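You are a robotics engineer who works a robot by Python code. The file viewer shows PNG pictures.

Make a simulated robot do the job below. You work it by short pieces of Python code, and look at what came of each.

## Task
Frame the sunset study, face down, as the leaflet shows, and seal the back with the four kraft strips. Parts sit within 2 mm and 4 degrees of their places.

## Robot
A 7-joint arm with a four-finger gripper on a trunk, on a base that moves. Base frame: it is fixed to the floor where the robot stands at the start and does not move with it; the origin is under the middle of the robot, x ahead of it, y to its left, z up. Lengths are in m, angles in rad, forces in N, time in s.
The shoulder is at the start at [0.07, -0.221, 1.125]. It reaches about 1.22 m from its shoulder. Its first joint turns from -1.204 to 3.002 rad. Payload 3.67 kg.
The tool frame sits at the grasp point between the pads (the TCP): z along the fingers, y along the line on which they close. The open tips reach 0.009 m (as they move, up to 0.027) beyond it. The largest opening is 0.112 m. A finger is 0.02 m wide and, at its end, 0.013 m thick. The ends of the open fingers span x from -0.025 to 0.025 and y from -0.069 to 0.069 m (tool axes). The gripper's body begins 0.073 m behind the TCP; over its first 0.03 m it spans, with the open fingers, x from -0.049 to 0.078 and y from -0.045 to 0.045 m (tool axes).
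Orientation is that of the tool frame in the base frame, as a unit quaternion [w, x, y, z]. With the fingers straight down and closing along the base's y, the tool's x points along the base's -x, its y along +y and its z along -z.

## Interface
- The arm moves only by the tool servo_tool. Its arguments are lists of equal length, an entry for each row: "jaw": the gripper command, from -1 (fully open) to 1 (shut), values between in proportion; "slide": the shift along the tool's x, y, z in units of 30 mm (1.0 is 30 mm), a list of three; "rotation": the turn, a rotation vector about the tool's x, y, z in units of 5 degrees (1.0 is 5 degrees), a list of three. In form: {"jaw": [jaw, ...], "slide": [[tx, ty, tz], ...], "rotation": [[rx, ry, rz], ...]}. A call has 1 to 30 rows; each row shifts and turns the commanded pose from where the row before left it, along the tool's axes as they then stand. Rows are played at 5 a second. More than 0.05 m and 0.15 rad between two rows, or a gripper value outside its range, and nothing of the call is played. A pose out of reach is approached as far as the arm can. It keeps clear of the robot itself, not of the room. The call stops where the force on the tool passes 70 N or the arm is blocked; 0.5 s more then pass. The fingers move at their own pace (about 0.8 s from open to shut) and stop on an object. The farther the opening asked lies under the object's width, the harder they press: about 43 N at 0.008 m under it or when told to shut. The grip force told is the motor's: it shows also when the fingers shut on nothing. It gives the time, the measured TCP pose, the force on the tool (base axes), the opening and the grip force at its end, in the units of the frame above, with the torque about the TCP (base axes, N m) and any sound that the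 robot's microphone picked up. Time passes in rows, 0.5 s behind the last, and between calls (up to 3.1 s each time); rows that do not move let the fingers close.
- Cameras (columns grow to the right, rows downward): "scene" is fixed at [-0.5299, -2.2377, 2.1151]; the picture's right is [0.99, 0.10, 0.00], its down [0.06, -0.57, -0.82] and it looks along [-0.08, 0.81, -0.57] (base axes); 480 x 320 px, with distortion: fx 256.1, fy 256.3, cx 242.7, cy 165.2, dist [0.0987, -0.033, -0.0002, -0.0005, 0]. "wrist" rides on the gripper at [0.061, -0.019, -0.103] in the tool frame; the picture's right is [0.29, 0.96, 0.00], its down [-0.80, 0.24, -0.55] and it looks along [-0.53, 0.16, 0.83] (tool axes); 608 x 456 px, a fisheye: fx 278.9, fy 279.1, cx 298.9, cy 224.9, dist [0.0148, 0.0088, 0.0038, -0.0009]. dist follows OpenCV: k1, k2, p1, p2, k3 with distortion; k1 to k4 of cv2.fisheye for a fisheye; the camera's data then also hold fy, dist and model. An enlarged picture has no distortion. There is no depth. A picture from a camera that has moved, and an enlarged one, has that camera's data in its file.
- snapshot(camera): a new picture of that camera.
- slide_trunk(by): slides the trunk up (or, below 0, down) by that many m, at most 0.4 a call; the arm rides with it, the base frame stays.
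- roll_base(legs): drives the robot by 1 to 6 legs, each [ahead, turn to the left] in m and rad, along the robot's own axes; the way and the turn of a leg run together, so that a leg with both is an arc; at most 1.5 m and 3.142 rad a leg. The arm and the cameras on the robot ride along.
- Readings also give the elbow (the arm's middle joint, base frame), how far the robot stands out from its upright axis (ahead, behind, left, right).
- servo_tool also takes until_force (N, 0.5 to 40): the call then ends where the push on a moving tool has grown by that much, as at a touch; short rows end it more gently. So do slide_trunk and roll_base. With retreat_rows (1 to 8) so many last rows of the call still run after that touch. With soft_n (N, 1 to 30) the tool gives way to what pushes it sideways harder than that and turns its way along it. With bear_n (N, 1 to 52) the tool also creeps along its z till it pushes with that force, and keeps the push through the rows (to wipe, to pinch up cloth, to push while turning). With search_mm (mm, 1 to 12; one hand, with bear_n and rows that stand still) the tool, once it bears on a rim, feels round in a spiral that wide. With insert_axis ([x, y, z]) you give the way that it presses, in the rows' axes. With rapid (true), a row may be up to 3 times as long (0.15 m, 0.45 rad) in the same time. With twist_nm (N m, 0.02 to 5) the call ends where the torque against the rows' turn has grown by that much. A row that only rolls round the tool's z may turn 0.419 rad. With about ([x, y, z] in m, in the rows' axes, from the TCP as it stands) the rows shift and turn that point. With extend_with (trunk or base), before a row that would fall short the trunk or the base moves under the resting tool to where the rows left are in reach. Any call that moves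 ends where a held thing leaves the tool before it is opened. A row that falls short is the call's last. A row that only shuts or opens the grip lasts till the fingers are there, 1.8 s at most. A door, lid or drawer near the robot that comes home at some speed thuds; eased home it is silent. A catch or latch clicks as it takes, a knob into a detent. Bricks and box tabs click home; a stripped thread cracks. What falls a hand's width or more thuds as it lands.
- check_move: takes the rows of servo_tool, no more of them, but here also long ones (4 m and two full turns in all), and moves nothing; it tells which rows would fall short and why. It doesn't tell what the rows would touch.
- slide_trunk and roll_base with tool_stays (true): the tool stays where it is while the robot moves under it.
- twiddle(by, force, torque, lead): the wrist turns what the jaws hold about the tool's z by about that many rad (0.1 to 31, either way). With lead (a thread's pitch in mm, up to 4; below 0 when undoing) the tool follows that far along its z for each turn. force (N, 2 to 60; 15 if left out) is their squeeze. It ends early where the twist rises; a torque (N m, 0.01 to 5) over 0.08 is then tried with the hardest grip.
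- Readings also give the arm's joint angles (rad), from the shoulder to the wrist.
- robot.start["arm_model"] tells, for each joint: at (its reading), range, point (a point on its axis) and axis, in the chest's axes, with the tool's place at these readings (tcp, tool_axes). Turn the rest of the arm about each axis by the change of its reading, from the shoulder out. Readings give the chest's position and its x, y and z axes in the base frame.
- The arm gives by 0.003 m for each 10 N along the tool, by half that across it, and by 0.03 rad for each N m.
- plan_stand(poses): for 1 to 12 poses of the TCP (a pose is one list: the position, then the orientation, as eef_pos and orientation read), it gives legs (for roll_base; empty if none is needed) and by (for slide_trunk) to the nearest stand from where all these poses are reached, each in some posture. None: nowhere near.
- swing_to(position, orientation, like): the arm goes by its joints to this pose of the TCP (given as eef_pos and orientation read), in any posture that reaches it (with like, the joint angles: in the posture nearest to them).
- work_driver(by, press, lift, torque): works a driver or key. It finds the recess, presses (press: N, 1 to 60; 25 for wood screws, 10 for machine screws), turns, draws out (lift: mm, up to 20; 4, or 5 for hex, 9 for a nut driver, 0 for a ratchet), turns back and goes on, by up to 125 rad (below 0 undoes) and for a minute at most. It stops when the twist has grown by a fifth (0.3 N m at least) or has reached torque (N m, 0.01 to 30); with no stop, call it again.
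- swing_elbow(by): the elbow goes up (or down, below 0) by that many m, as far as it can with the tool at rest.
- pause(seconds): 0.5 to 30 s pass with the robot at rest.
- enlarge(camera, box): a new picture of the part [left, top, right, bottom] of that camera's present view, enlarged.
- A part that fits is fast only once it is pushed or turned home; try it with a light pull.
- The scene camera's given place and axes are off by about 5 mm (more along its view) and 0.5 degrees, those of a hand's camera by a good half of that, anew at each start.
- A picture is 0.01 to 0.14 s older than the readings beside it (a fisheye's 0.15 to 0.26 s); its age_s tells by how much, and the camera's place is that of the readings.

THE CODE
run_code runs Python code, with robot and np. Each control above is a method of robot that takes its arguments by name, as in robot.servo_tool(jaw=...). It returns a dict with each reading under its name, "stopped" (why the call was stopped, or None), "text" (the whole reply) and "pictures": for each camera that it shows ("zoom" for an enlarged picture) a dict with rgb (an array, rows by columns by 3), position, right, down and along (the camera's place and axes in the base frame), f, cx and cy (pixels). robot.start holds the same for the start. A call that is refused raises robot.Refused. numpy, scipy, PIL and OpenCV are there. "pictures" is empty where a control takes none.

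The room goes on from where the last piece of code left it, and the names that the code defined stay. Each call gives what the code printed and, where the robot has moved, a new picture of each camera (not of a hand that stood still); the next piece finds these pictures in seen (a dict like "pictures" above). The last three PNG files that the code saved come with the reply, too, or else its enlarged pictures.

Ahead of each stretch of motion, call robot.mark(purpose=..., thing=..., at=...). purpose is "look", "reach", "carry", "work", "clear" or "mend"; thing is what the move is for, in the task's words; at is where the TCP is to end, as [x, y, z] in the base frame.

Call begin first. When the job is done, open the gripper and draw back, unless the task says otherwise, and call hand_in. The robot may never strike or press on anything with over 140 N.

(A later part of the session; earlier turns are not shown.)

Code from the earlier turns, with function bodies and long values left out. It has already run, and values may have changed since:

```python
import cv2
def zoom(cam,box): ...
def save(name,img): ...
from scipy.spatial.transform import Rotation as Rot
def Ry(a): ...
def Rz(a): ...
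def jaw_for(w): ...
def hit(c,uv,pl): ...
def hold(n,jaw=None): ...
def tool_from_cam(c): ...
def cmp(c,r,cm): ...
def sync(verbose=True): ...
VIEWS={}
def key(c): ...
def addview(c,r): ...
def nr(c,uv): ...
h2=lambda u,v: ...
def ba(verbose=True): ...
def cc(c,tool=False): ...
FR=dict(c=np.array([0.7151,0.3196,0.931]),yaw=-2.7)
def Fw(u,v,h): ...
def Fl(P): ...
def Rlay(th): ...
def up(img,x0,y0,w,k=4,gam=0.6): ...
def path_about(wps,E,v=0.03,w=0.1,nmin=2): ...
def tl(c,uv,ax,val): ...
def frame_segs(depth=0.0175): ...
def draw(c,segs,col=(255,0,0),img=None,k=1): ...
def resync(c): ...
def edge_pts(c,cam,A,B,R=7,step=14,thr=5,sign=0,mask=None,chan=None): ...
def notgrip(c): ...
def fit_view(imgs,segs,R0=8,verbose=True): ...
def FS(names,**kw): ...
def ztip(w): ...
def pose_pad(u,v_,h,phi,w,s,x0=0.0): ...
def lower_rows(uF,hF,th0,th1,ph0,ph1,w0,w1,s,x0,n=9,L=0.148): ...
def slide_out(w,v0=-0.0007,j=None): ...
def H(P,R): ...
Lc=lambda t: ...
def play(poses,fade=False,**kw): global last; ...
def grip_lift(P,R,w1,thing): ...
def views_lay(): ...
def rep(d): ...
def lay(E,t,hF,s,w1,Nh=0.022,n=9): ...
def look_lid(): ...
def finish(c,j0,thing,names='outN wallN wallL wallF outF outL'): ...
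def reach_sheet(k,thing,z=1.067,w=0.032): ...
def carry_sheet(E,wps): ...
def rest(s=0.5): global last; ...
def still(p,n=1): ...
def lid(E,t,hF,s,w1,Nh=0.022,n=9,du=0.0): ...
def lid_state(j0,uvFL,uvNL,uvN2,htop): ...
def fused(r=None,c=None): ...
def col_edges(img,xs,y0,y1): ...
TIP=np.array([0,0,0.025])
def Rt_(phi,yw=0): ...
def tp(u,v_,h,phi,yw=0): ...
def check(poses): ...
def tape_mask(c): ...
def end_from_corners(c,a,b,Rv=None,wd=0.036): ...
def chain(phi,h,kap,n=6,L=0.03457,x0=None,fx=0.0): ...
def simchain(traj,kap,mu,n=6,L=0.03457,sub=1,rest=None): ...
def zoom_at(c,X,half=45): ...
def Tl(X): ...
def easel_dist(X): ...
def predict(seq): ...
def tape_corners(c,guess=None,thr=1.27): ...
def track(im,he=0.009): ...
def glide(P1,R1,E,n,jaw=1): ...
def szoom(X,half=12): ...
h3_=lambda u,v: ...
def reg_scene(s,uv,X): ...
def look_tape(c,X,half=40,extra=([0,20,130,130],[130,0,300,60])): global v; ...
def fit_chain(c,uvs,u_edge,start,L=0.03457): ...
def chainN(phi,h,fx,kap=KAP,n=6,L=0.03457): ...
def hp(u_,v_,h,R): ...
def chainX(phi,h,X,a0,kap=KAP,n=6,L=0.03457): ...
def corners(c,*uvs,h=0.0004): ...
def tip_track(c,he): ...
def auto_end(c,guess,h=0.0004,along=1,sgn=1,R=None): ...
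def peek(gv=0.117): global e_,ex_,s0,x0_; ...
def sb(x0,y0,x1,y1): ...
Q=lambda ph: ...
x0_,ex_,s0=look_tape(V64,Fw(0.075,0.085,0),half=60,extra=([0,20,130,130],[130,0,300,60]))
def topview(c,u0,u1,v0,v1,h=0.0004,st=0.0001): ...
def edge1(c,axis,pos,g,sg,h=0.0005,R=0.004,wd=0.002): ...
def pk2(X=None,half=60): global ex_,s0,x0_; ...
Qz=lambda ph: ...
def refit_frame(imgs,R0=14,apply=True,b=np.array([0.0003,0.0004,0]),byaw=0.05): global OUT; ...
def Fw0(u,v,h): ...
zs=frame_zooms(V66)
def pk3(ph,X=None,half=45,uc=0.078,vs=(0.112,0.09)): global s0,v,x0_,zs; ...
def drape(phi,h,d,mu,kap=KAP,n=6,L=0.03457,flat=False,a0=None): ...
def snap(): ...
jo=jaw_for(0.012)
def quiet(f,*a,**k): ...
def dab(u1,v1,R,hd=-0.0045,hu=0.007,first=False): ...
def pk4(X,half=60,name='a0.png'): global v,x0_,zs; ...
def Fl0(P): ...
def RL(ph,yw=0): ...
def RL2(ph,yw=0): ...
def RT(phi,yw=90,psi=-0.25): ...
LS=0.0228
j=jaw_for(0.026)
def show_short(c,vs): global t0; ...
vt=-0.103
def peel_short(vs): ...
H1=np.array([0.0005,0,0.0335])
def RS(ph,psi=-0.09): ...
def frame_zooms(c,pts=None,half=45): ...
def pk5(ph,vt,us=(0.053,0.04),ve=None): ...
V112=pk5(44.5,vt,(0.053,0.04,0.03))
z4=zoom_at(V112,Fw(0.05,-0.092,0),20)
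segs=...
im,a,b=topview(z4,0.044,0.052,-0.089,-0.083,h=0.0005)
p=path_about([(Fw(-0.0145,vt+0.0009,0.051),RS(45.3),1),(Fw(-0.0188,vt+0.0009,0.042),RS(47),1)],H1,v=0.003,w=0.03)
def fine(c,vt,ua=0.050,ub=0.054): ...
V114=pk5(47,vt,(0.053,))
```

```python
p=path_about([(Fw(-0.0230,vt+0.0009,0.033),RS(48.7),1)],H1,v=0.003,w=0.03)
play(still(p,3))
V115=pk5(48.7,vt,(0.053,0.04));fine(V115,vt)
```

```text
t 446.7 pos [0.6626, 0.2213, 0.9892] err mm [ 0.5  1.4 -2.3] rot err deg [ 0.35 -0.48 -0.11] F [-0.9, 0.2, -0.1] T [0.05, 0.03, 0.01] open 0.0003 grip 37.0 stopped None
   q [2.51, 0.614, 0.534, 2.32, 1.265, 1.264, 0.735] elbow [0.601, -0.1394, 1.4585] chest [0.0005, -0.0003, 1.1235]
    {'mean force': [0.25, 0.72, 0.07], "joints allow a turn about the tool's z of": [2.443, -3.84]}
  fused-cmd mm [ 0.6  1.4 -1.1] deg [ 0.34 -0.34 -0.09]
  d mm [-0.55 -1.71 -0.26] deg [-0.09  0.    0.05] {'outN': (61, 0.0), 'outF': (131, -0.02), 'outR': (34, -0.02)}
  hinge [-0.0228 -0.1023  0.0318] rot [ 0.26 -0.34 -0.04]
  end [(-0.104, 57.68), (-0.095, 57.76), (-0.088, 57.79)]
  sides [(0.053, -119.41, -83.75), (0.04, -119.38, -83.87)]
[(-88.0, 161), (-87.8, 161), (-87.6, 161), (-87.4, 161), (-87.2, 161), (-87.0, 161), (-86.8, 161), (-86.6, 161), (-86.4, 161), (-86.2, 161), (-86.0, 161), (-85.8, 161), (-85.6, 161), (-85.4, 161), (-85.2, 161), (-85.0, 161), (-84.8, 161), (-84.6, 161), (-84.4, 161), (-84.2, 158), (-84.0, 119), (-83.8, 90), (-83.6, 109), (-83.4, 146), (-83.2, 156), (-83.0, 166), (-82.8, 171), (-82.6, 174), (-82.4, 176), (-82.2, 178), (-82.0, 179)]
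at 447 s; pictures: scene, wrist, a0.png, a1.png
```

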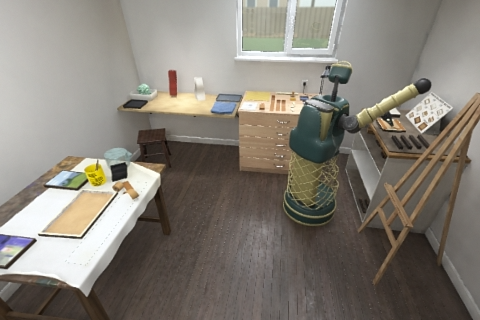

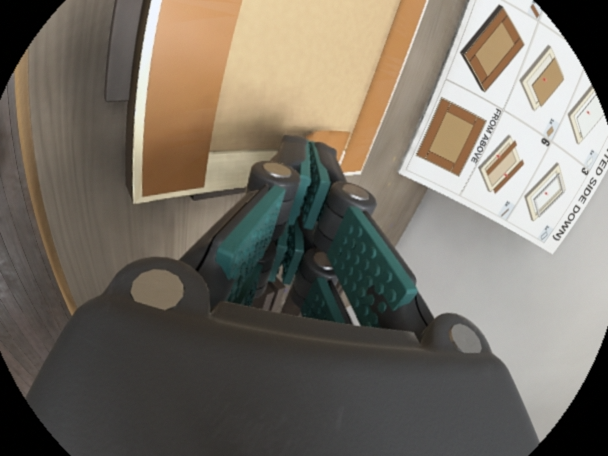

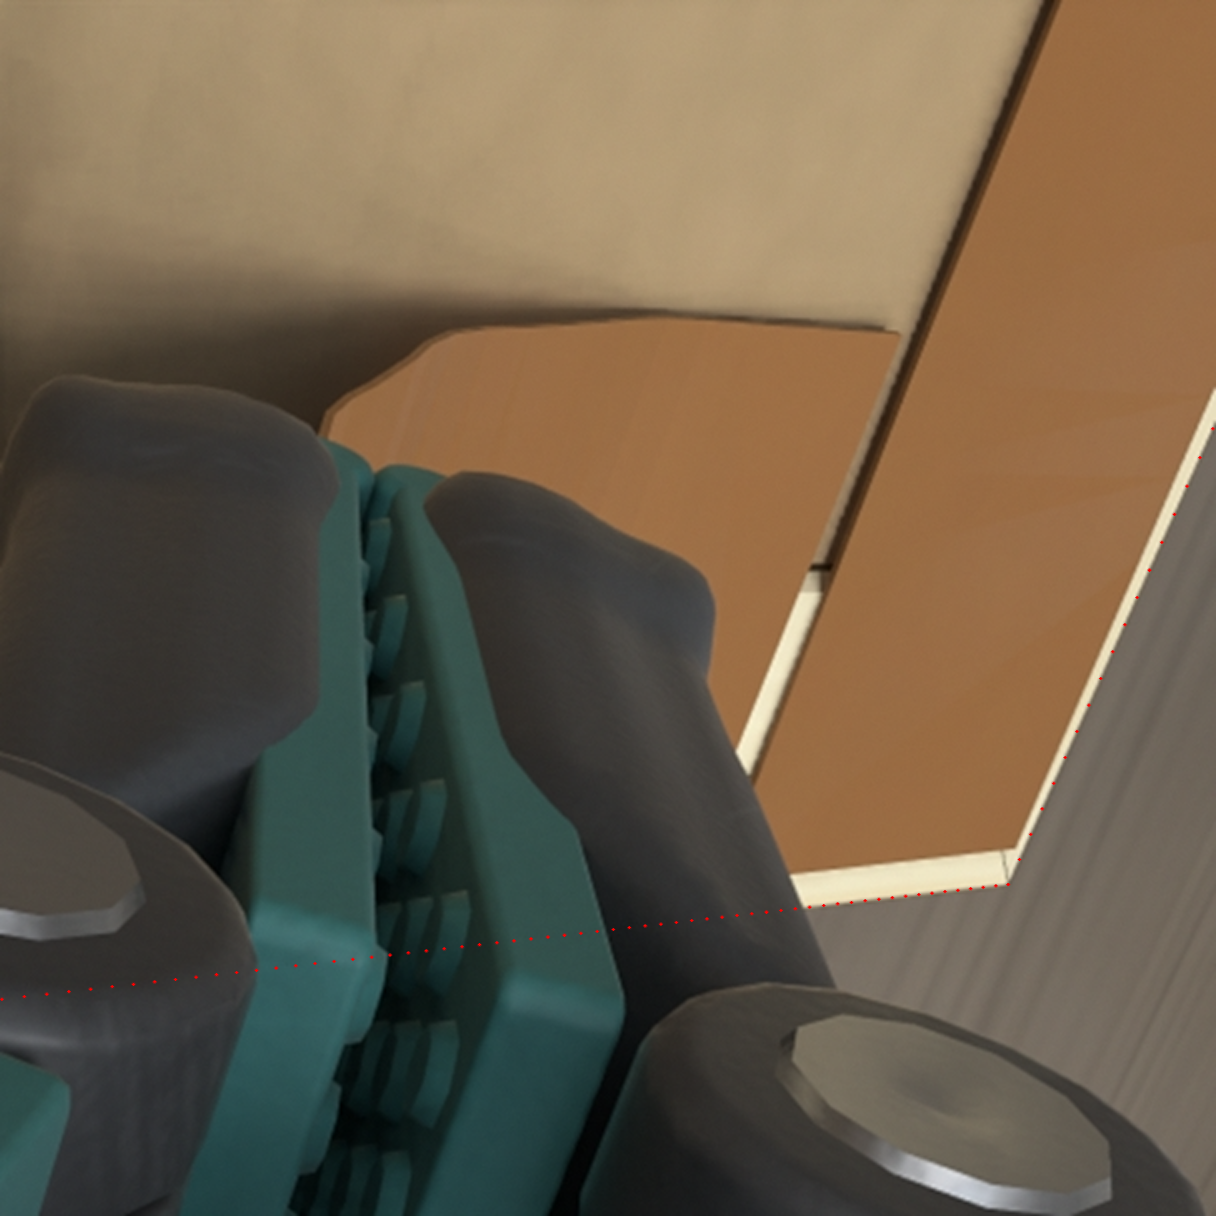

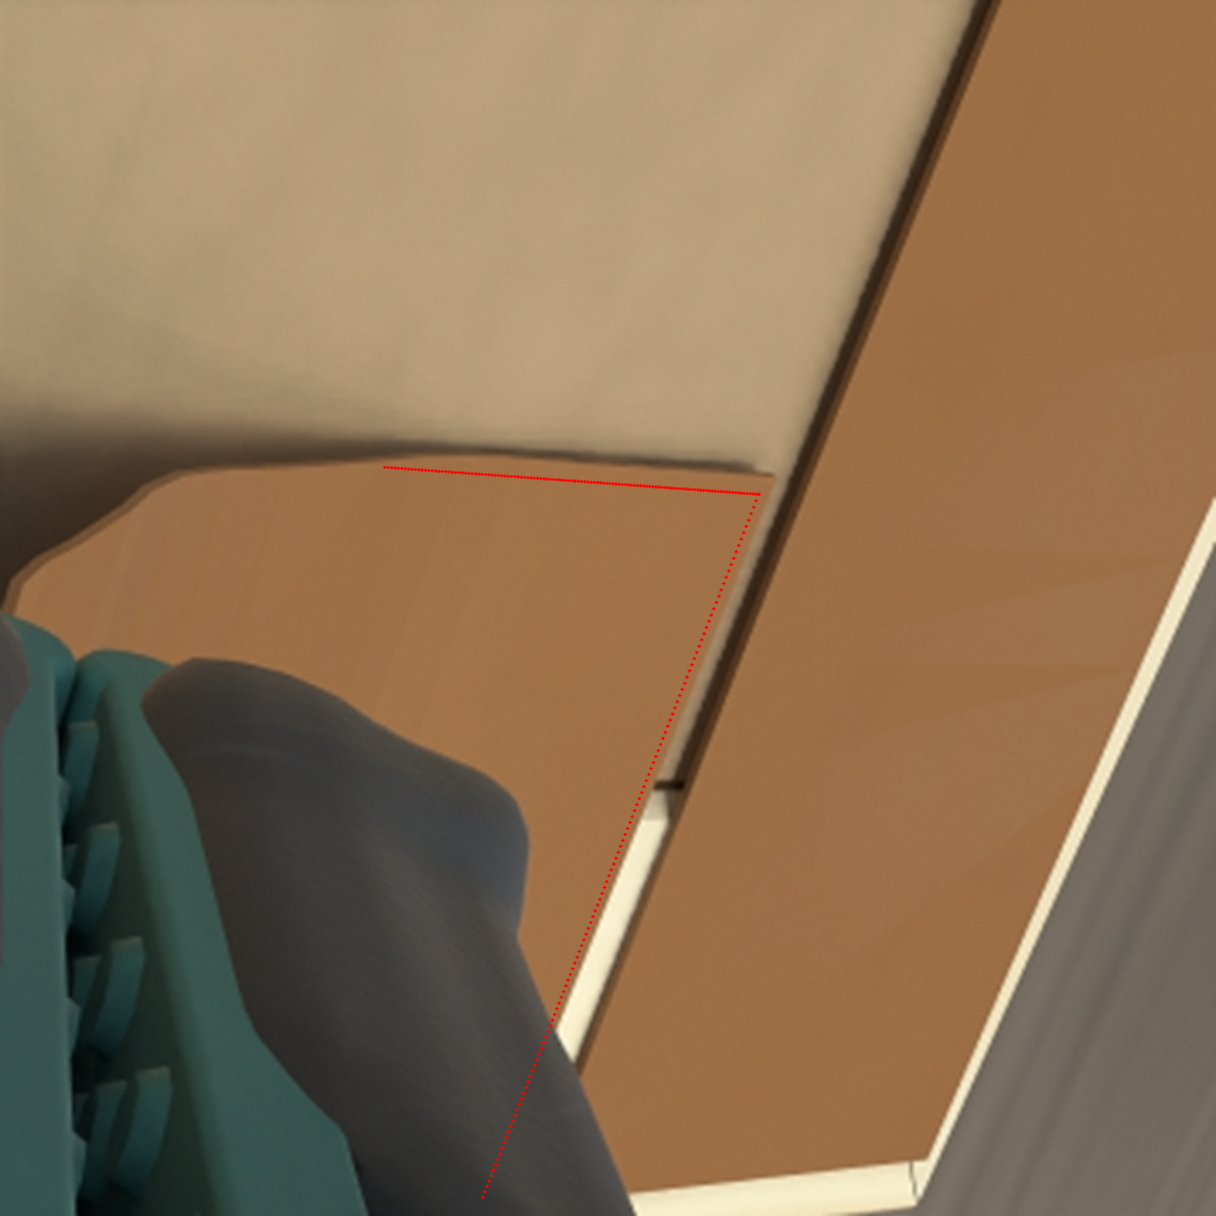

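```python
def release_short(vc,uc,ph0):
    Rq=RS(ph0+2.5)
    p=path_about([(Fw(uc,vc,0.025),Rq,1)],H1,v=0.004,w=0.03)
    p=p+[(p[-1][0],p[-1][1],jo)]*4
    play(p)
    robot.mark(purpose='clear',thing='short kraft strip',at=[float(x) for x in Fw(-0.064,vt,0.019)-RS(64)@TIP])
    p=path_about([(Fw(-0.044,vt,0.0215),RS(56),jo),(Fw(-0.064,vt,0.019),RS(64),jo)],TIP,v=0.007,w=0.04)
    predict(p);play(still(p,2))
release_short(vt+0.001,-0.0263,48.7)
V116=pk4(Fw(0.0,vt,0),75);s0=szoom(Fw(0.0,vt,0.01),10);save('a1.png',cv2.resize(s0['rgb'],None,fx=2,fy=2,interpolation=cv2.INTER_CUBIC))
```

```text
t 448.6 pos [0.6604, 0.2202, 0.9847] err mm [0.5 0.1 0.3] rot err deg [ 0.28 -0.13 -0.3 ] F [0.7, 0.3, -0.9] T [0.02, 0.03, -0.01] open 0.0119 grip 0.1 stopped None
   q [2.505, 0.628, 0.539, 2.307, 1.3, 1.241, 0.707] elbow [0.6056, -0.1445, 1.4556] chest [0.0005, -0.0003, 1.1235]
    {'mean force': [-0.11, -0.49, -0.21], "joints allow a turn about the tool's z of": [2.443, -3.84]}
   [2.49 0.7  0.59 2.29 1.5  1.17 0.57] 0.0 [ 0.617 -0.17   1.435] easel 0.365
t 450.8 pos [0.6338, 0.2218, 0.9735] err mm [ 1.5  0.8 -1.3] rot err deg [ 0.12 -0.33 -0.1 ] F [0.8, 0.7, 0.5] T [0.01, 0.0, -0.02] open 0.0119 grip 0.0 stopped None
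   q [2.498, 0.693, 0.583, 2.29, 1.494, 1.169, 0.574] elbow [0.6163, -0.1717, 1.4332] chest [0.0005, -0.0003, 1.1235]
    {'mean force': [-0.56, -0.29, 0.01], "joints allow a turn about the tool's z of": [2.443, -3.491]}
  fused-cmd mm [ 0.3  0.  -1. ] deg [ 0.16 -0.28 -0.17]
  d mm [-0.32 -1.99 -0.19] deg [-0.1   0.01  0.05] {'outN': (62, -0.02), 'outL': (6, 0.49), 'outF': (127, 0.09), 'outR': (37, -0.07)}
at 451 s; pictures: scene, wrist, a0.png, a1.png
```

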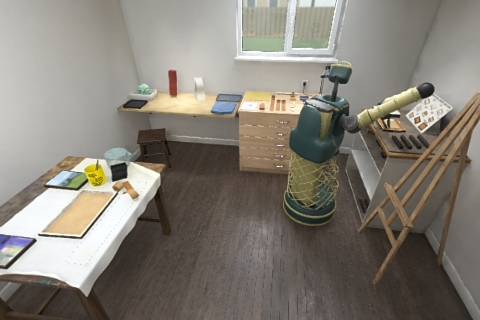

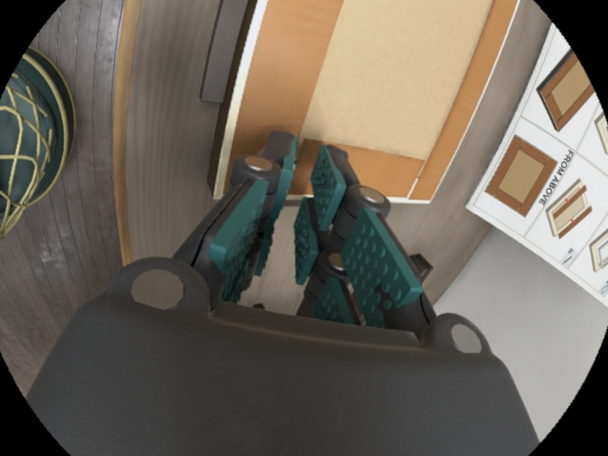

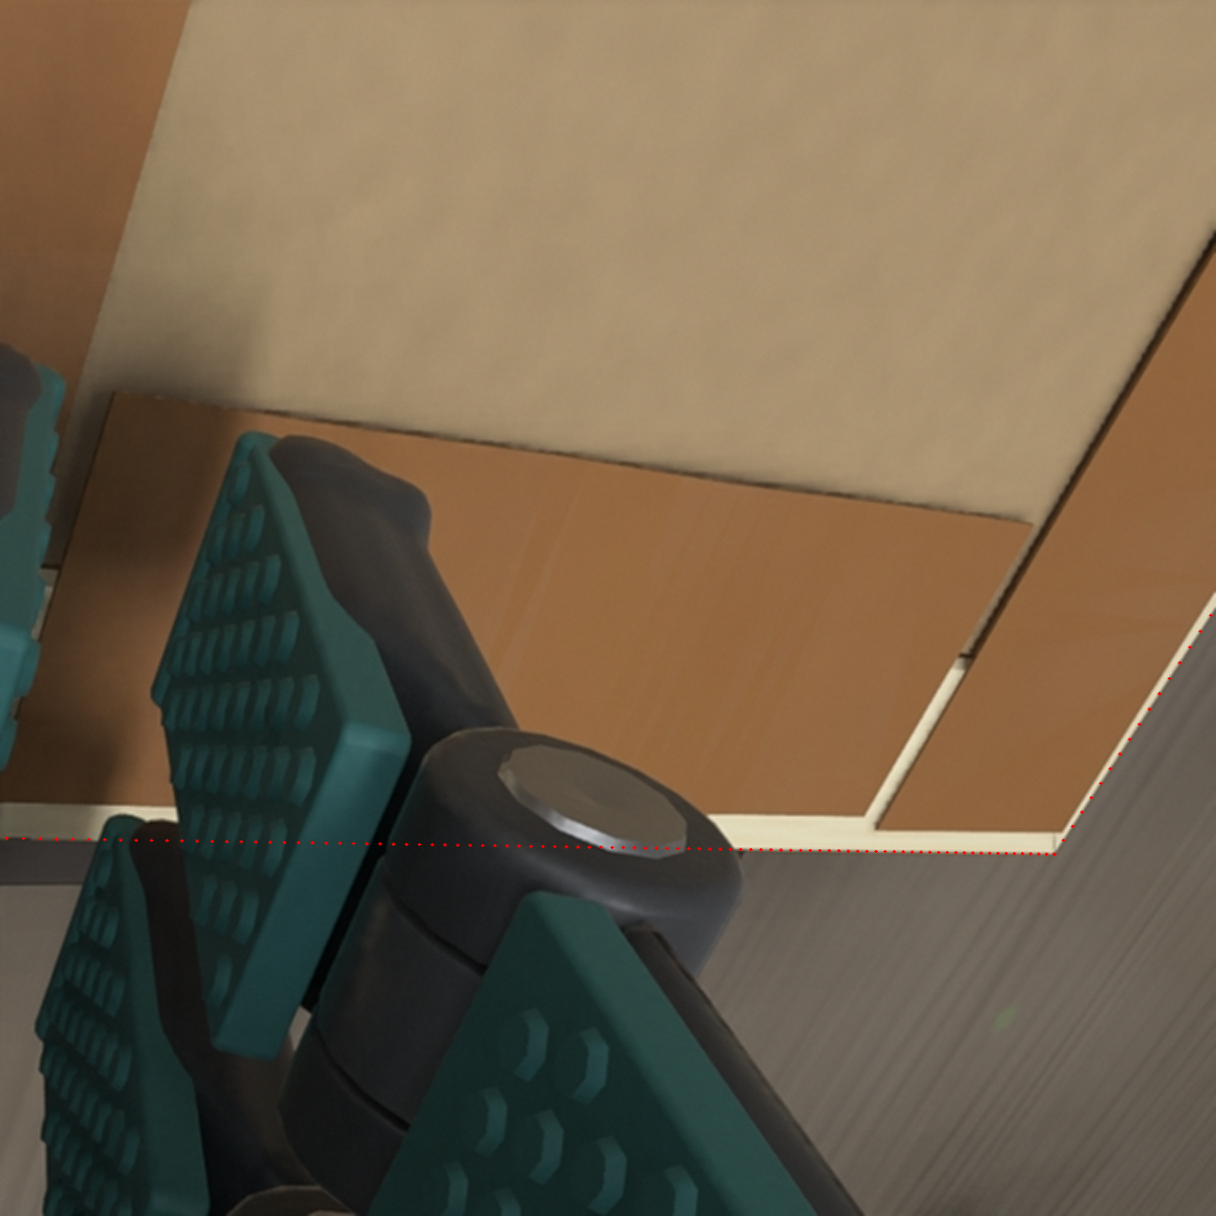

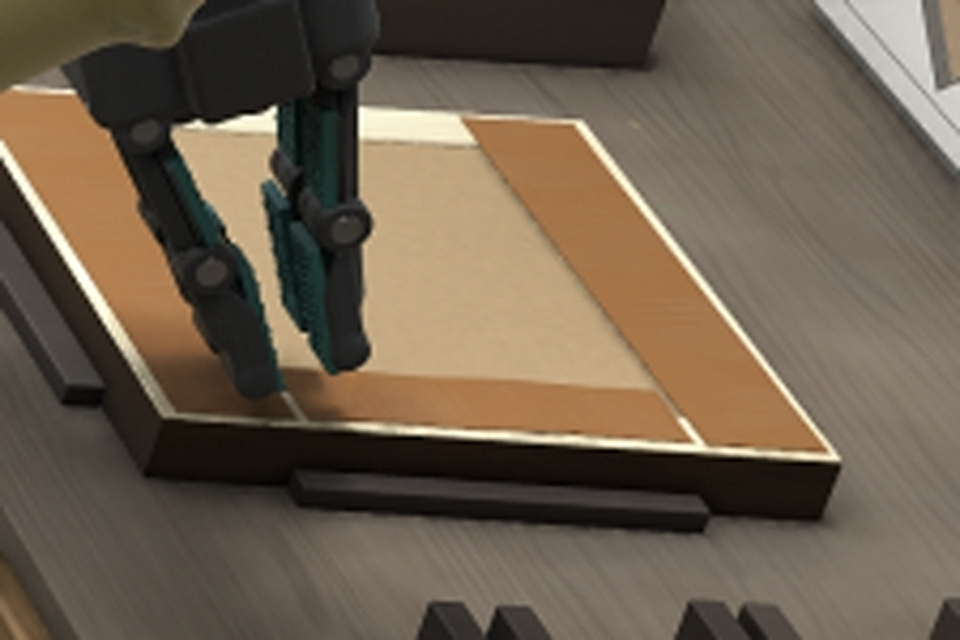

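```python
v=refit_frame([x0_]+zs,b=np.array([-0.0004,-0.0003,0]));resync(V116)
print('outer',[(u_,edge1(x0_,1,u_,-0.120,-1,h=0.0006,R=0.003),edge1(x0_,1,u_,-0.125,1,h=0,R=0.002)) for u_ in (-0.05,0.045,0.052,0.08)],'near end',edge1(x0_,0,-0.09,-0.0565,-1,h=0.0002,R=0.002))
def press_short(vt):
    RQ=Rt_(90)
    robot.mark(purpose='work',thing='short kraft strip',at=[float(x) for x in Fw(2*LS,vt,0)-RQ@TIP])
    p=path_about([(Fw(-0.052,vt,0.018),Rt_(82),1),(Fw(-0.0445,vt,0.007),RQ,1)],TIP,v=0.008,w=0.08)
    p+=[(Fw(-0.0445,vt,h)-RQ@TIP,RQ,1) for h in (0.004,0.001,-0.002,-0.005)]
    r=play(p)
    if r['wrist_force'][2]<30 and not r['stopped']:
        for u_ in (-0.0223,0.0005,0.0233,0.0455):
            r=dab(u_,vt,RQ,hd=-0.0055)
            if r['stopped']: break
press_short(vt+0.0005)
V117=pk4(Fw(-0.02,vt,0),75)
```

```text
d mm [-0.31 -1.99 -0.21] deg [-0.1   0.01  0.06] {'outN': (62, -0.01), 'outL': (6, 0.49), 'outF': (127, 0.1), 'outR': (37, -0.06)}
  frame {'c': array([0.7123, 0.3217, 0.9333]), 'yaw': np.float64(-2.929307636205339)}
outer [(-0.05, -120.87, -124.82), (0.045, -119.91, -124.78), (0.052, -119.82, -124.78), (0.08, -121.45, -124.73)] near end -56.39
t 453.4 pos [0.6635, 0.2214, 0.9598] err mm [ 0.9 -0.2  6.5] rot err deg [ 0.15 -0.33  0.01] F [-0.2, -0.1, 10.0] T [-0.07, -0.01, -0.06] open 0.0 grip 35.9 stopped None
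   q [2.393, 0.862, 0.649, 2.066, 1.927, 1.148, 0.103] elbow [0.6498, -0.2247, 1.3642] chest [-0.0004, -0.0004, 1.1244]
    {"joints allow a turn about the tool's z of": [3.491, -3.142]}
dab -0.0223 -0.1025 t 455.0 tip [-0.0233 -0.1022  0.0016] F [-0.1, -1.2, 14.3] T [-0.15, 0.04, 0.05] None {}
dab 0.0005 -0.1025 t 456.7 tip [ 0.0023 -0.1011  0.    ] F [2.8, -1.0, 16.9] T [-0.14, -0.13, 0.0] None {}
dab 0.0233 -0.1025 t 458.3 tip [ 0.0252 -0.1035  0.001 ] F [3.6, -0.2, 14.5] T [-0.16, -0.02, 0.0] None {}
dab 0.0455 -0.1025 t 460.0 tip [ 0.047  -0.1019  0.0001] F [1.5, 0.0, 13.6] T [-0.14, -0.02, -0.01] None {}
  fused-cmd mm [1.9 0.4 6.5] deg [ 0.23 -0.11 -0.01]
  d mm [ 0.27  0.59 -0.6 ] deg [-0.11  0.04  0.1 ] {'outN': (69, -0.01), 'outF': (64, 0.02), 'outR': (92, 0.0)}
at 460 s; pictures: scene, wrist, a0.png
```

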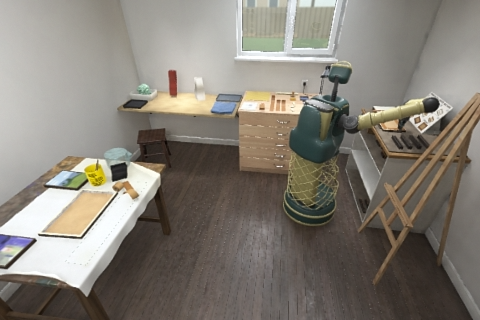

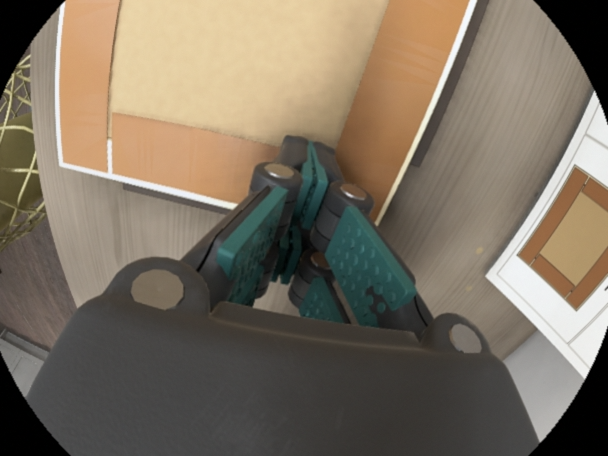

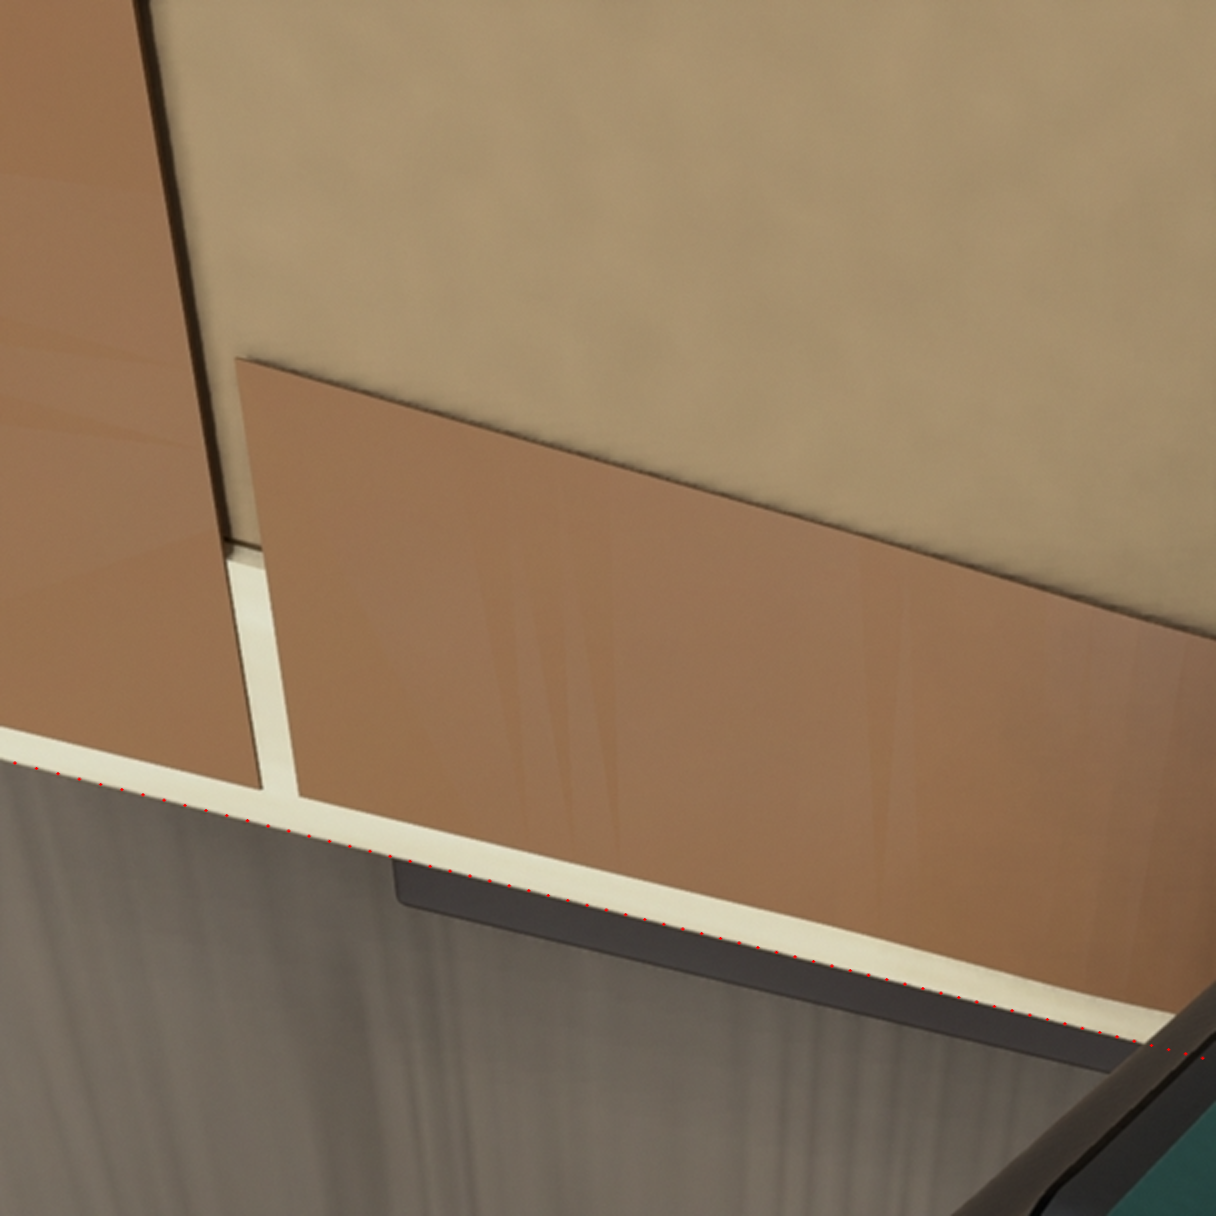

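```python
print('outer',[(round(u_,3),edge1(x0_,1,u_,-0.1205,-1,h=0.0006,R=0.003,wd=0.001),edge1(x0_,1,u_,-0.125,1,h=0,R=0.002,wd=0.001)) for u_ in (-0.07,-0.053,-0.045,-0.034,-0.022,-0.011,0,0.006,0.012,0.018,0.022)])
print('near end',edge1(x0_,0,-0.11,-0.0565,-1,h=0.0006,R=0.002),edge1(x0_,0,-0.11,-0.0595,1,h=0.0,R=0.002));print(Fl(cc(x0_)['position']))
```

```text
outer [(-0.07, -121.13, -124.78), (-0.053, -120.68, -124.8), (-0.045, -120.6, -124.81), (-0.034, -120.5, -124.8), (-0.022, -120.37, -124.81), (-0.011, -120.25, -124.82), (0, -120.43, -124.81), (0.006, -120.56, -124.83), (0.012, -120.63, -124.82), (0.018, -120.49, -124.81), (0.022, -123.01, -126.15)]
near end -56.18 -59.46
[ 0.0307 -0.0427  0.1296]
at 460 s; pictures: none, as the robot has not moved
```

```python
RQ=Rt_(90)
robot.mark(purpose='work',thing='short kraft strip',at=[float(x) for x in Fw(0.011,vt,0)-RQ@TIP])
dab(0.011,vt+0.0005,RQ,hd=-0.007)
vs=0.3001
W=[(Fw(0.011,vt,0.018),RQ,1),(Fw(-0.025,0.0,0.07),RL(76),0.8),(Fw0(-0.10,0.17,0.075),RL(46),j),(Fw0(-0.12,0.278,0.045),RL(26),j),(Fw0(-0.112,vs,0.023),RL(20),j)]
p=path_about(W,TIP,v=0.032,w=0.11);print(len(p));check(p)
robot.mark(purpose='reach',thing='short kraft strip',at=[float(x) for x in Fw0(-0.080,vs,0.0213)-RL(15)@TIP])
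H1=np.array([0,0,0.033])
r=play(still(p,2),fade=True);V118=snap();show_short(V118,vs)
```

```text
dab 0.011 -0.1025 t 461.7 tip [ 0.0113 -0.1035  0.0023] F [-0.1, -4.8, 18.4] T [-0.26, 0.0, -0.01] None {}
17
every row is in reach
t 466.4 pos [0.5971, 0.624, 0.9621] err mm [ 3.9 -2.1 -2.8] rot err deg [ 0.04 -0.01 -0.02] F [-0.5, 0.8, 0.0] T [-0.01, 0.04, -0.01] open 0.0253 grip 0.1 stopped None
   q [2.128, -0.23, 0.635, 1.508, 1.353, 1.475, 0.826] elbow [0.4298, 0.2851, 1.3642] chest [-0.0002, 0.0007, 1.1246]
    {'mean force': [0.05, -0.12, 0.03], "joints allow a turn about the tool's z of": [2.443, -2.967]}
  fused-cmd mm [ 3.9 -1.7 -2.5] deg [-0.07  0.04 -0.08]
[-0.1081  0.2985  0.0205] [-0.1005  0.2985  0.0178]
at 466 s; pictures: scene, wrist, a0.png
```

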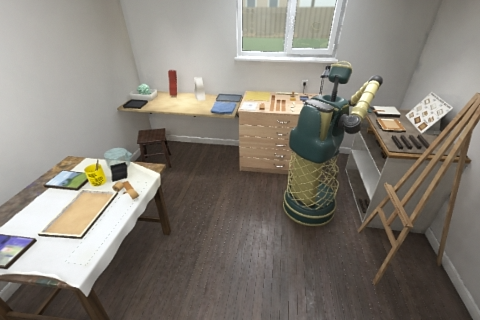

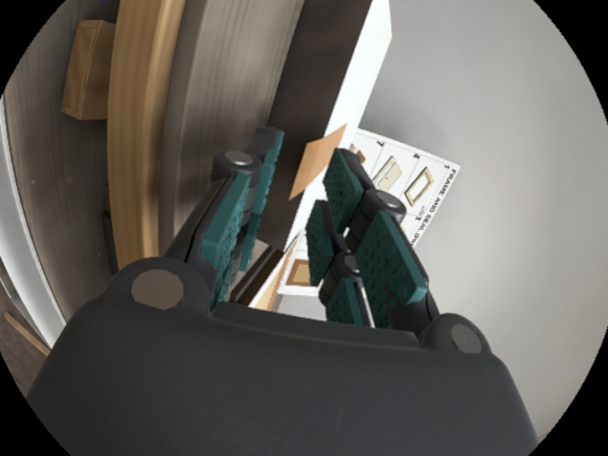

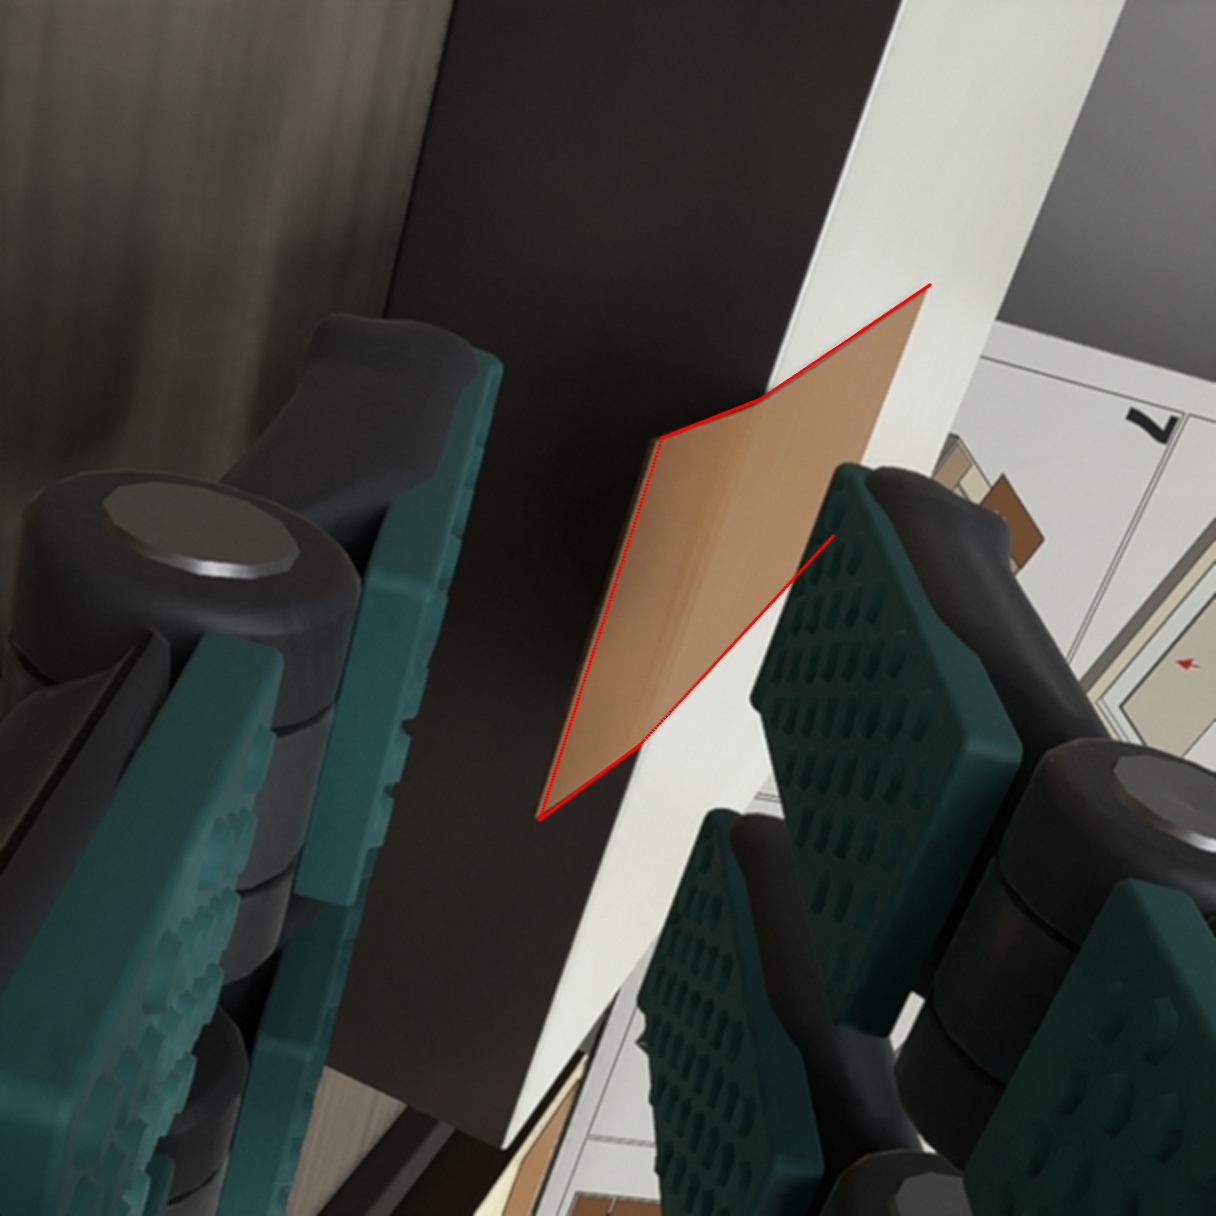

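```python
resync(V118)
p=path_about([(Fw0(-0.096,vs,0.0216),RL(17),j),(Fw0(-0.080,vs,0.0214),RL(15),j)],TIP,v=0.011,w=0.05)
P,R=p[-1][:2]
r=play(p+[(P,R,j),(P,R,jaw_for(0.014)),(P,R,1),(P,R,1),(P,R,1),(P,R,1)]);V119=snap()
w_=VIEWS[key(V119)];hh=Fl0(w_['P']+w_['R']@H1);rr=np.rad2deg(Rot.from_matrix(w_['R']@RL(15).T).as_rotvec());print(hh,rr)
assert np.linalg.norm(r['mean force'])<6 and abs(hh[1]-vs)<0.002
vt=0.103
robot.mark(purpose='carry',thing='short kraft strip',at=[float(x) for x in hp(-0.03,vt,0.02,Rt_(50))[0]])
r=peel_short(vs);V120=snap()
s_=zoom('scene',[372,92,417,122]);save('a1.png',cv2.resize(s_['rgb'],None,fx=2,fy=2,interpolation=cv2.INTER_CUBIC))
```

```text
t 469.2 pos [0.6233, 0.6251, 0.9631] err mm [-1.2  0.5  1.9] rot err deg [ 0.14 -0.12 -0.13] F [-0.3, -0.1, -0.6] T [-0.04, -0.01, -0.03] open 0.0003 grip 37.2 stopped None
   q [2.086, -0.208, 0.628, 1.48, 1.25, 1.539, 0.826] elbow [0.4528, 0.2804, 1.3451] chest [0.0001, -0.0007, 1.1248]
    {'mean force': [-0.15, 0.05, 0.08], "joints allow a turn about the tool's z of": [2.443, -2.618]}
  fused-cmd mm [-1.3  1.   2.7] deg [ 0.12 -0.05 -0.2 ]
[-0.0736  0.301   0.0221] [ 0.1198 -0.0492 -0.2021]
26
t 474.9 pos [0.7002, 0.6212, 1.0788] err mm [1.  2.1 2.3] rot err deg [ 0.17 -0.13 -0.15] F [-0.5, 1.1, 0.6] T [-0.01, 0.01, -0.01] open 0.0003 grip 36.9 stopped None
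   q [2.173, 0.054, 0.826, 1.375, 1.491, 1.375, 0.407] elbow [0.5314, 0.1789, 1.3971] chest [0.0002, -0.0009, 1.1248]
    {"joints allow a turn about the tool's z of": [2.618, -3.316]}
  fused-cmd mm [0.3 0.8 3.3] deg [ 0.34 -0.1  -0.2 ]
at 475 s; pictures: scene, wrist, a1.png
```

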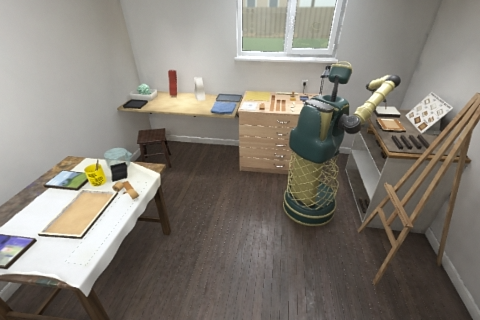

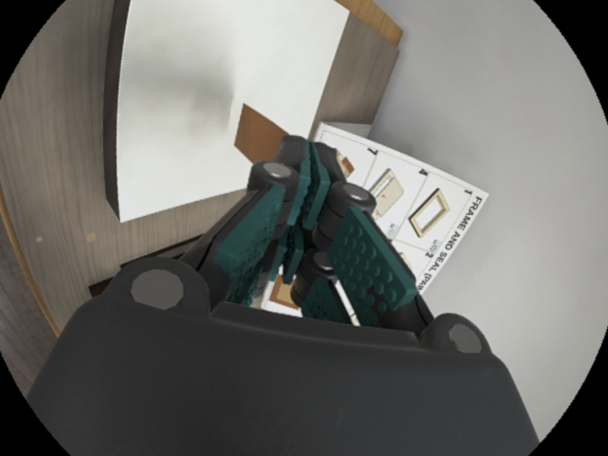

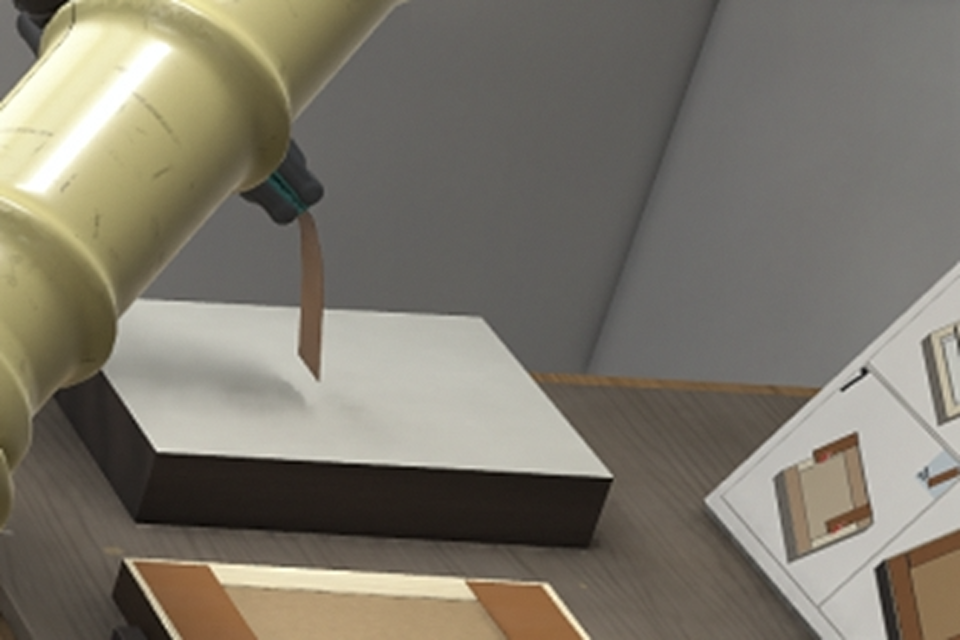

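```python
H1=np.array([-0.0007,0,0.035])
def RS(ph,psi=-0.2): return Rt_(ph)@Ry(psi)
p=path_about([(Fw(0.03,0.195,0.122),RS(40),1),(Fw(0.06,vt,0.098),RS(40),1)],H1,v=0.022,w=0.08)
r=play(still(p,3),fade=True)
V121=pk4(Fw(0.06,vt,0.01),55);print(Tl(H1),np.rad2deg(Rot.from_matrix(v['Re']@RS(40).T).as_rotvec()))
s0=szoom(Fw(0.0,-0.103,0.0),7);save('a1.png',cv2.resize(s0['rgb'],None,fx=2,fy=2,interpolation=cv2.INTER_CUBIC))
```

```text
t 478.0 pos [0.7528, 0.4218, 1.0535] err mm [ 2.  -1.9 -0.3] rot err deg [ 0.04  0.13 -0.18] F [-0.4, -1.5, 0.1] T [0.0, -0.04, 0.0] open 0.0003 grip 36.8 stopped None
   q [2.325, 0.361, 0.695, 1.815, 1.346, 1.307, 0.538] elbow [0.5916, 0.0173, 1.4415] chest [0.0003, -0.0009, 1.1248]
    {'mean force': [0.06, -0.09, -0.09], "joints allow a turn about the tool's z of": [2.618, -3.491]}
  fused-cmd mm [ 1.8 -2.2  0.8] deg [ 0.07  0.2  -0.22]
  d mm [-1.    1.44 -0.01] deg [-0.03 -0.01  0.01] {'outL': (146, -0.01), 'outF': (55, -0.01)}
[0.0608 0.1022 0.0987] [ 0.0409  0.1915 -0.2102]
at 478 s; pictures: scene, wrist, a0.png, a1.png
```

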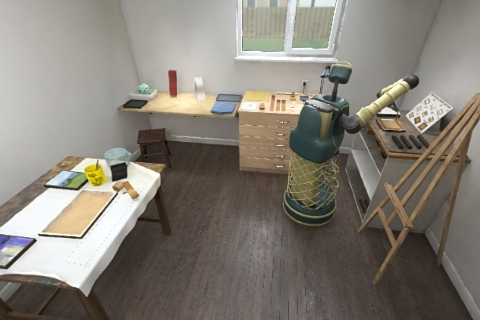

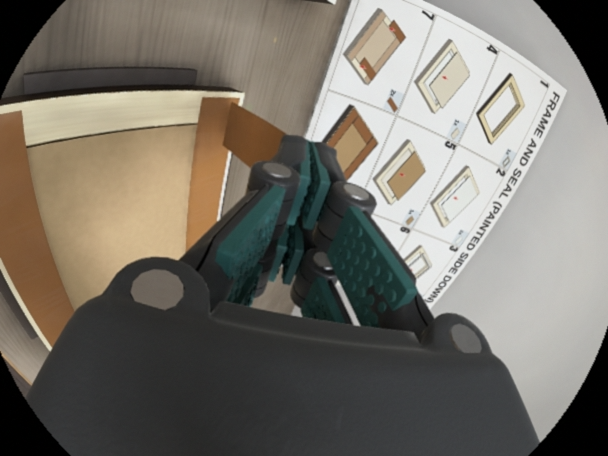

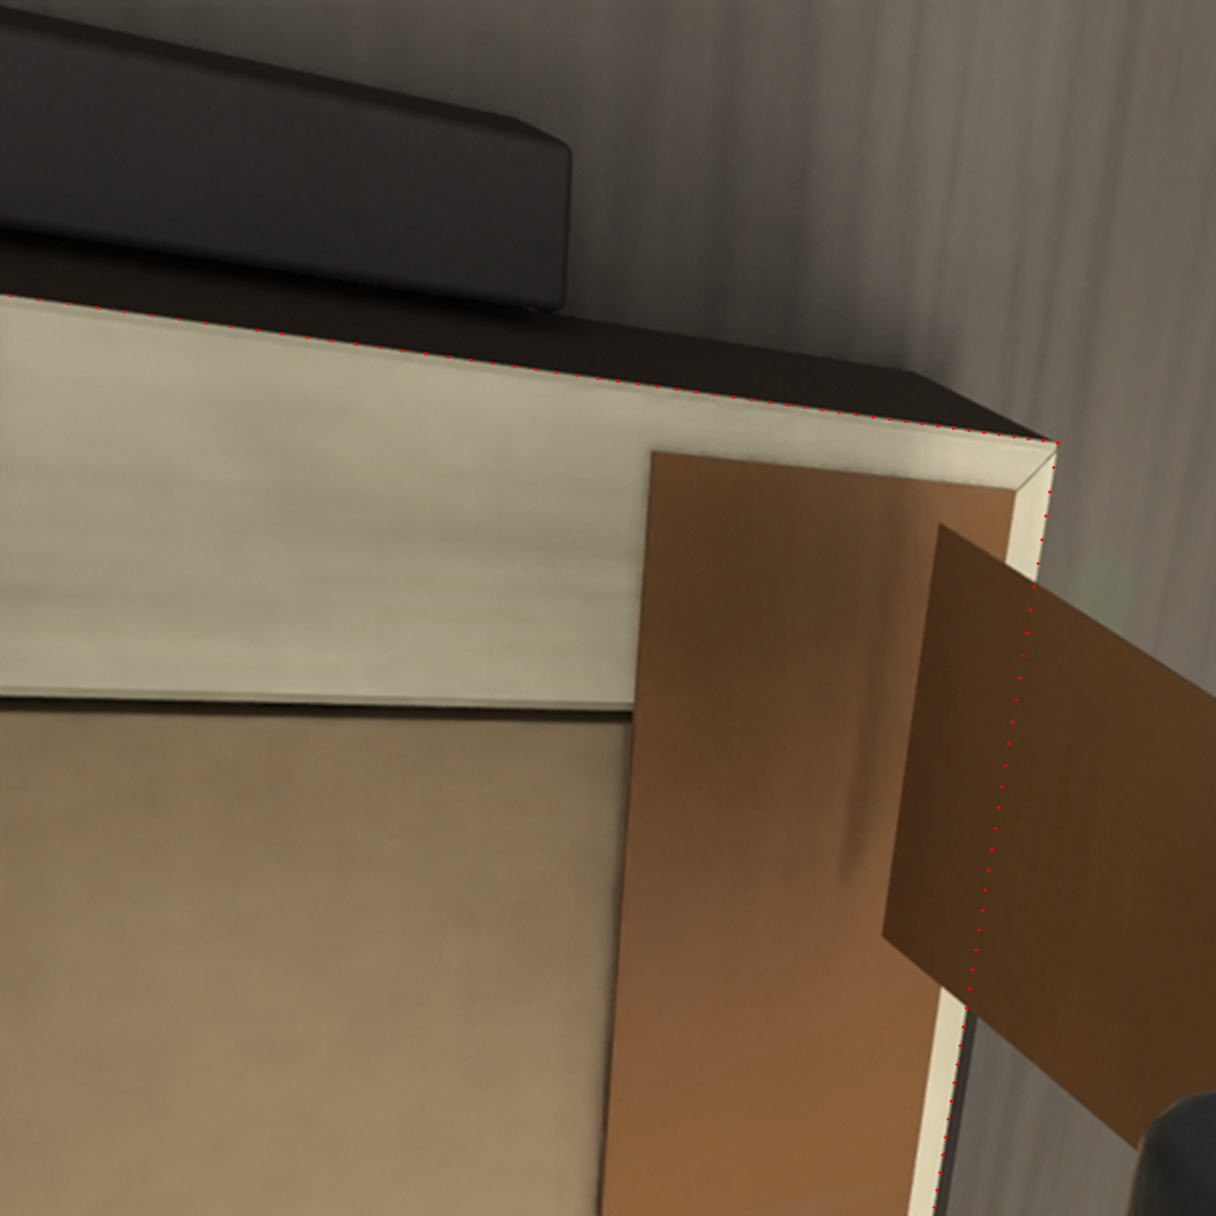

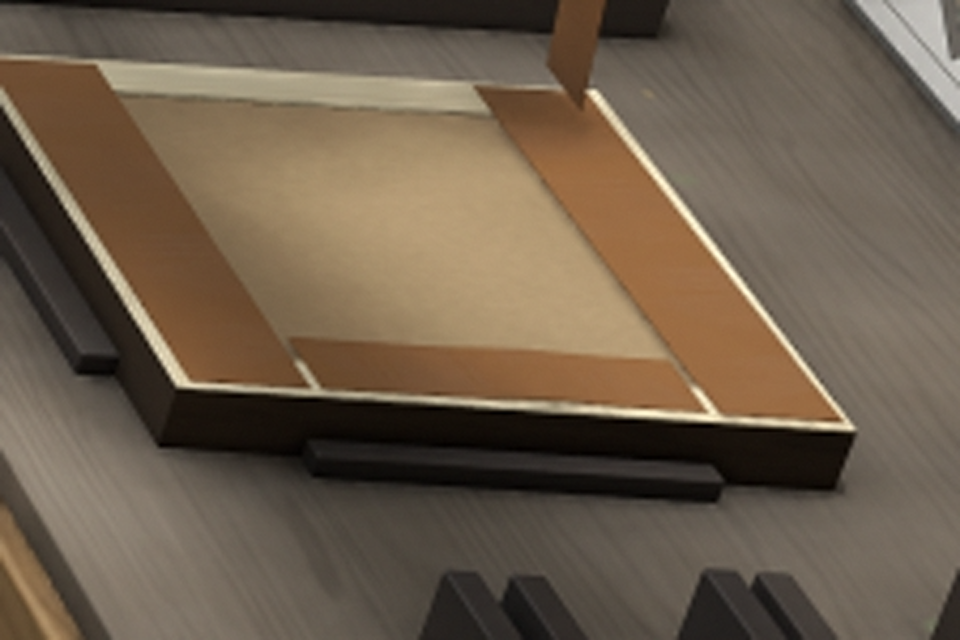

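```python
for uv,vv in (((940,523),0.1022+0.018),((882,935),0.1022-0.018)):
    print(Fl(hit(cc(x0_),h2(*uv),(Fw(0,vv,0),Rz(FR['yaw'])[:,1]))))
resync(V121)
p=path_about([(Fw(0.045,vt,0.090),RS(40),1),(Fw(0.006,vt,0.0755),RS(40.5),1),(Fw(-0.0075,vt,0.065),RS(42),1),(Fw(-0.0173,vt,0.047),RS(45.5),1)],H1,v=0.006,w=0.03)
play(still(p,3))
V122=pk5(45.5,vt,(0.053,));fine(V122,vt)
```

```text
[0.0785 0.1202 0.0116]
[0.079  0.0842 0.0109]
t 482.2 pos [0.677, 0.4274, 1.004] err mm [ 1.1 -0.1 -1.3] rot err deg [-0.03 -0.14 -0.15] F [0.0, 0.0, -0.6] T [0.02, 0.0, 0.03] open 0.0003 grip 37.2 stopped None
   q [2.285, 0.323, 0.742, 1.901, 1.403, 1.316, 0.653] elbow [0.5869, 0.0414, 1.4302] chest [0.0003, -0.0009, 1.1248]
    {'mean force': [-0.22, 0.11, -0.16], "joints allow a turn about the tool's z of": [2.443, -3.665]}
  fused-cmd mm [ 1.2 -0.1 -1.2] deg [-0.03 -0.09 -0.22]
  d mm [-0.57  0.55 -0.56] deg [-0.04  0.01  0.04] {'outN': (40, 0.0), 'outL': (161, 0.01), 'outF': (58, 0.09)}
  hinge [-0.0167  0.1033  0.0453] rot [-0.06 -0.08 -0.18]
  end [(0.102, 57.5), (0.111, 57.35), (0.118, 57.34)]
  sides [(0.053, 83.5, 120.99)]
[(118.0, 162), (118.2, 163), (118.4, 162), (118.6, 163), (118.8, 163), (119.0, 163), (119.2, 163), (119.4, 163), (119.6, 162), (119.8, 163), (120.0, 163), (120.2, 163), (120.4, 163), (120.6, 161), (120.8, 154), (121.0, 133), (121.2, 154), (121.4, 209), (121.6, 225), (121.8, 230), (122.0, 234), (122.2, 235), (122.4, 237), (122.6, 237), (122.8, 237), (123.0, 237), (123.2, 238), (123.4, 237), (123.6, 238), (123.8, 237), (124.0, 237)]
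at 482 s; pictures: scene, wrist, a0.png, a1.png
```

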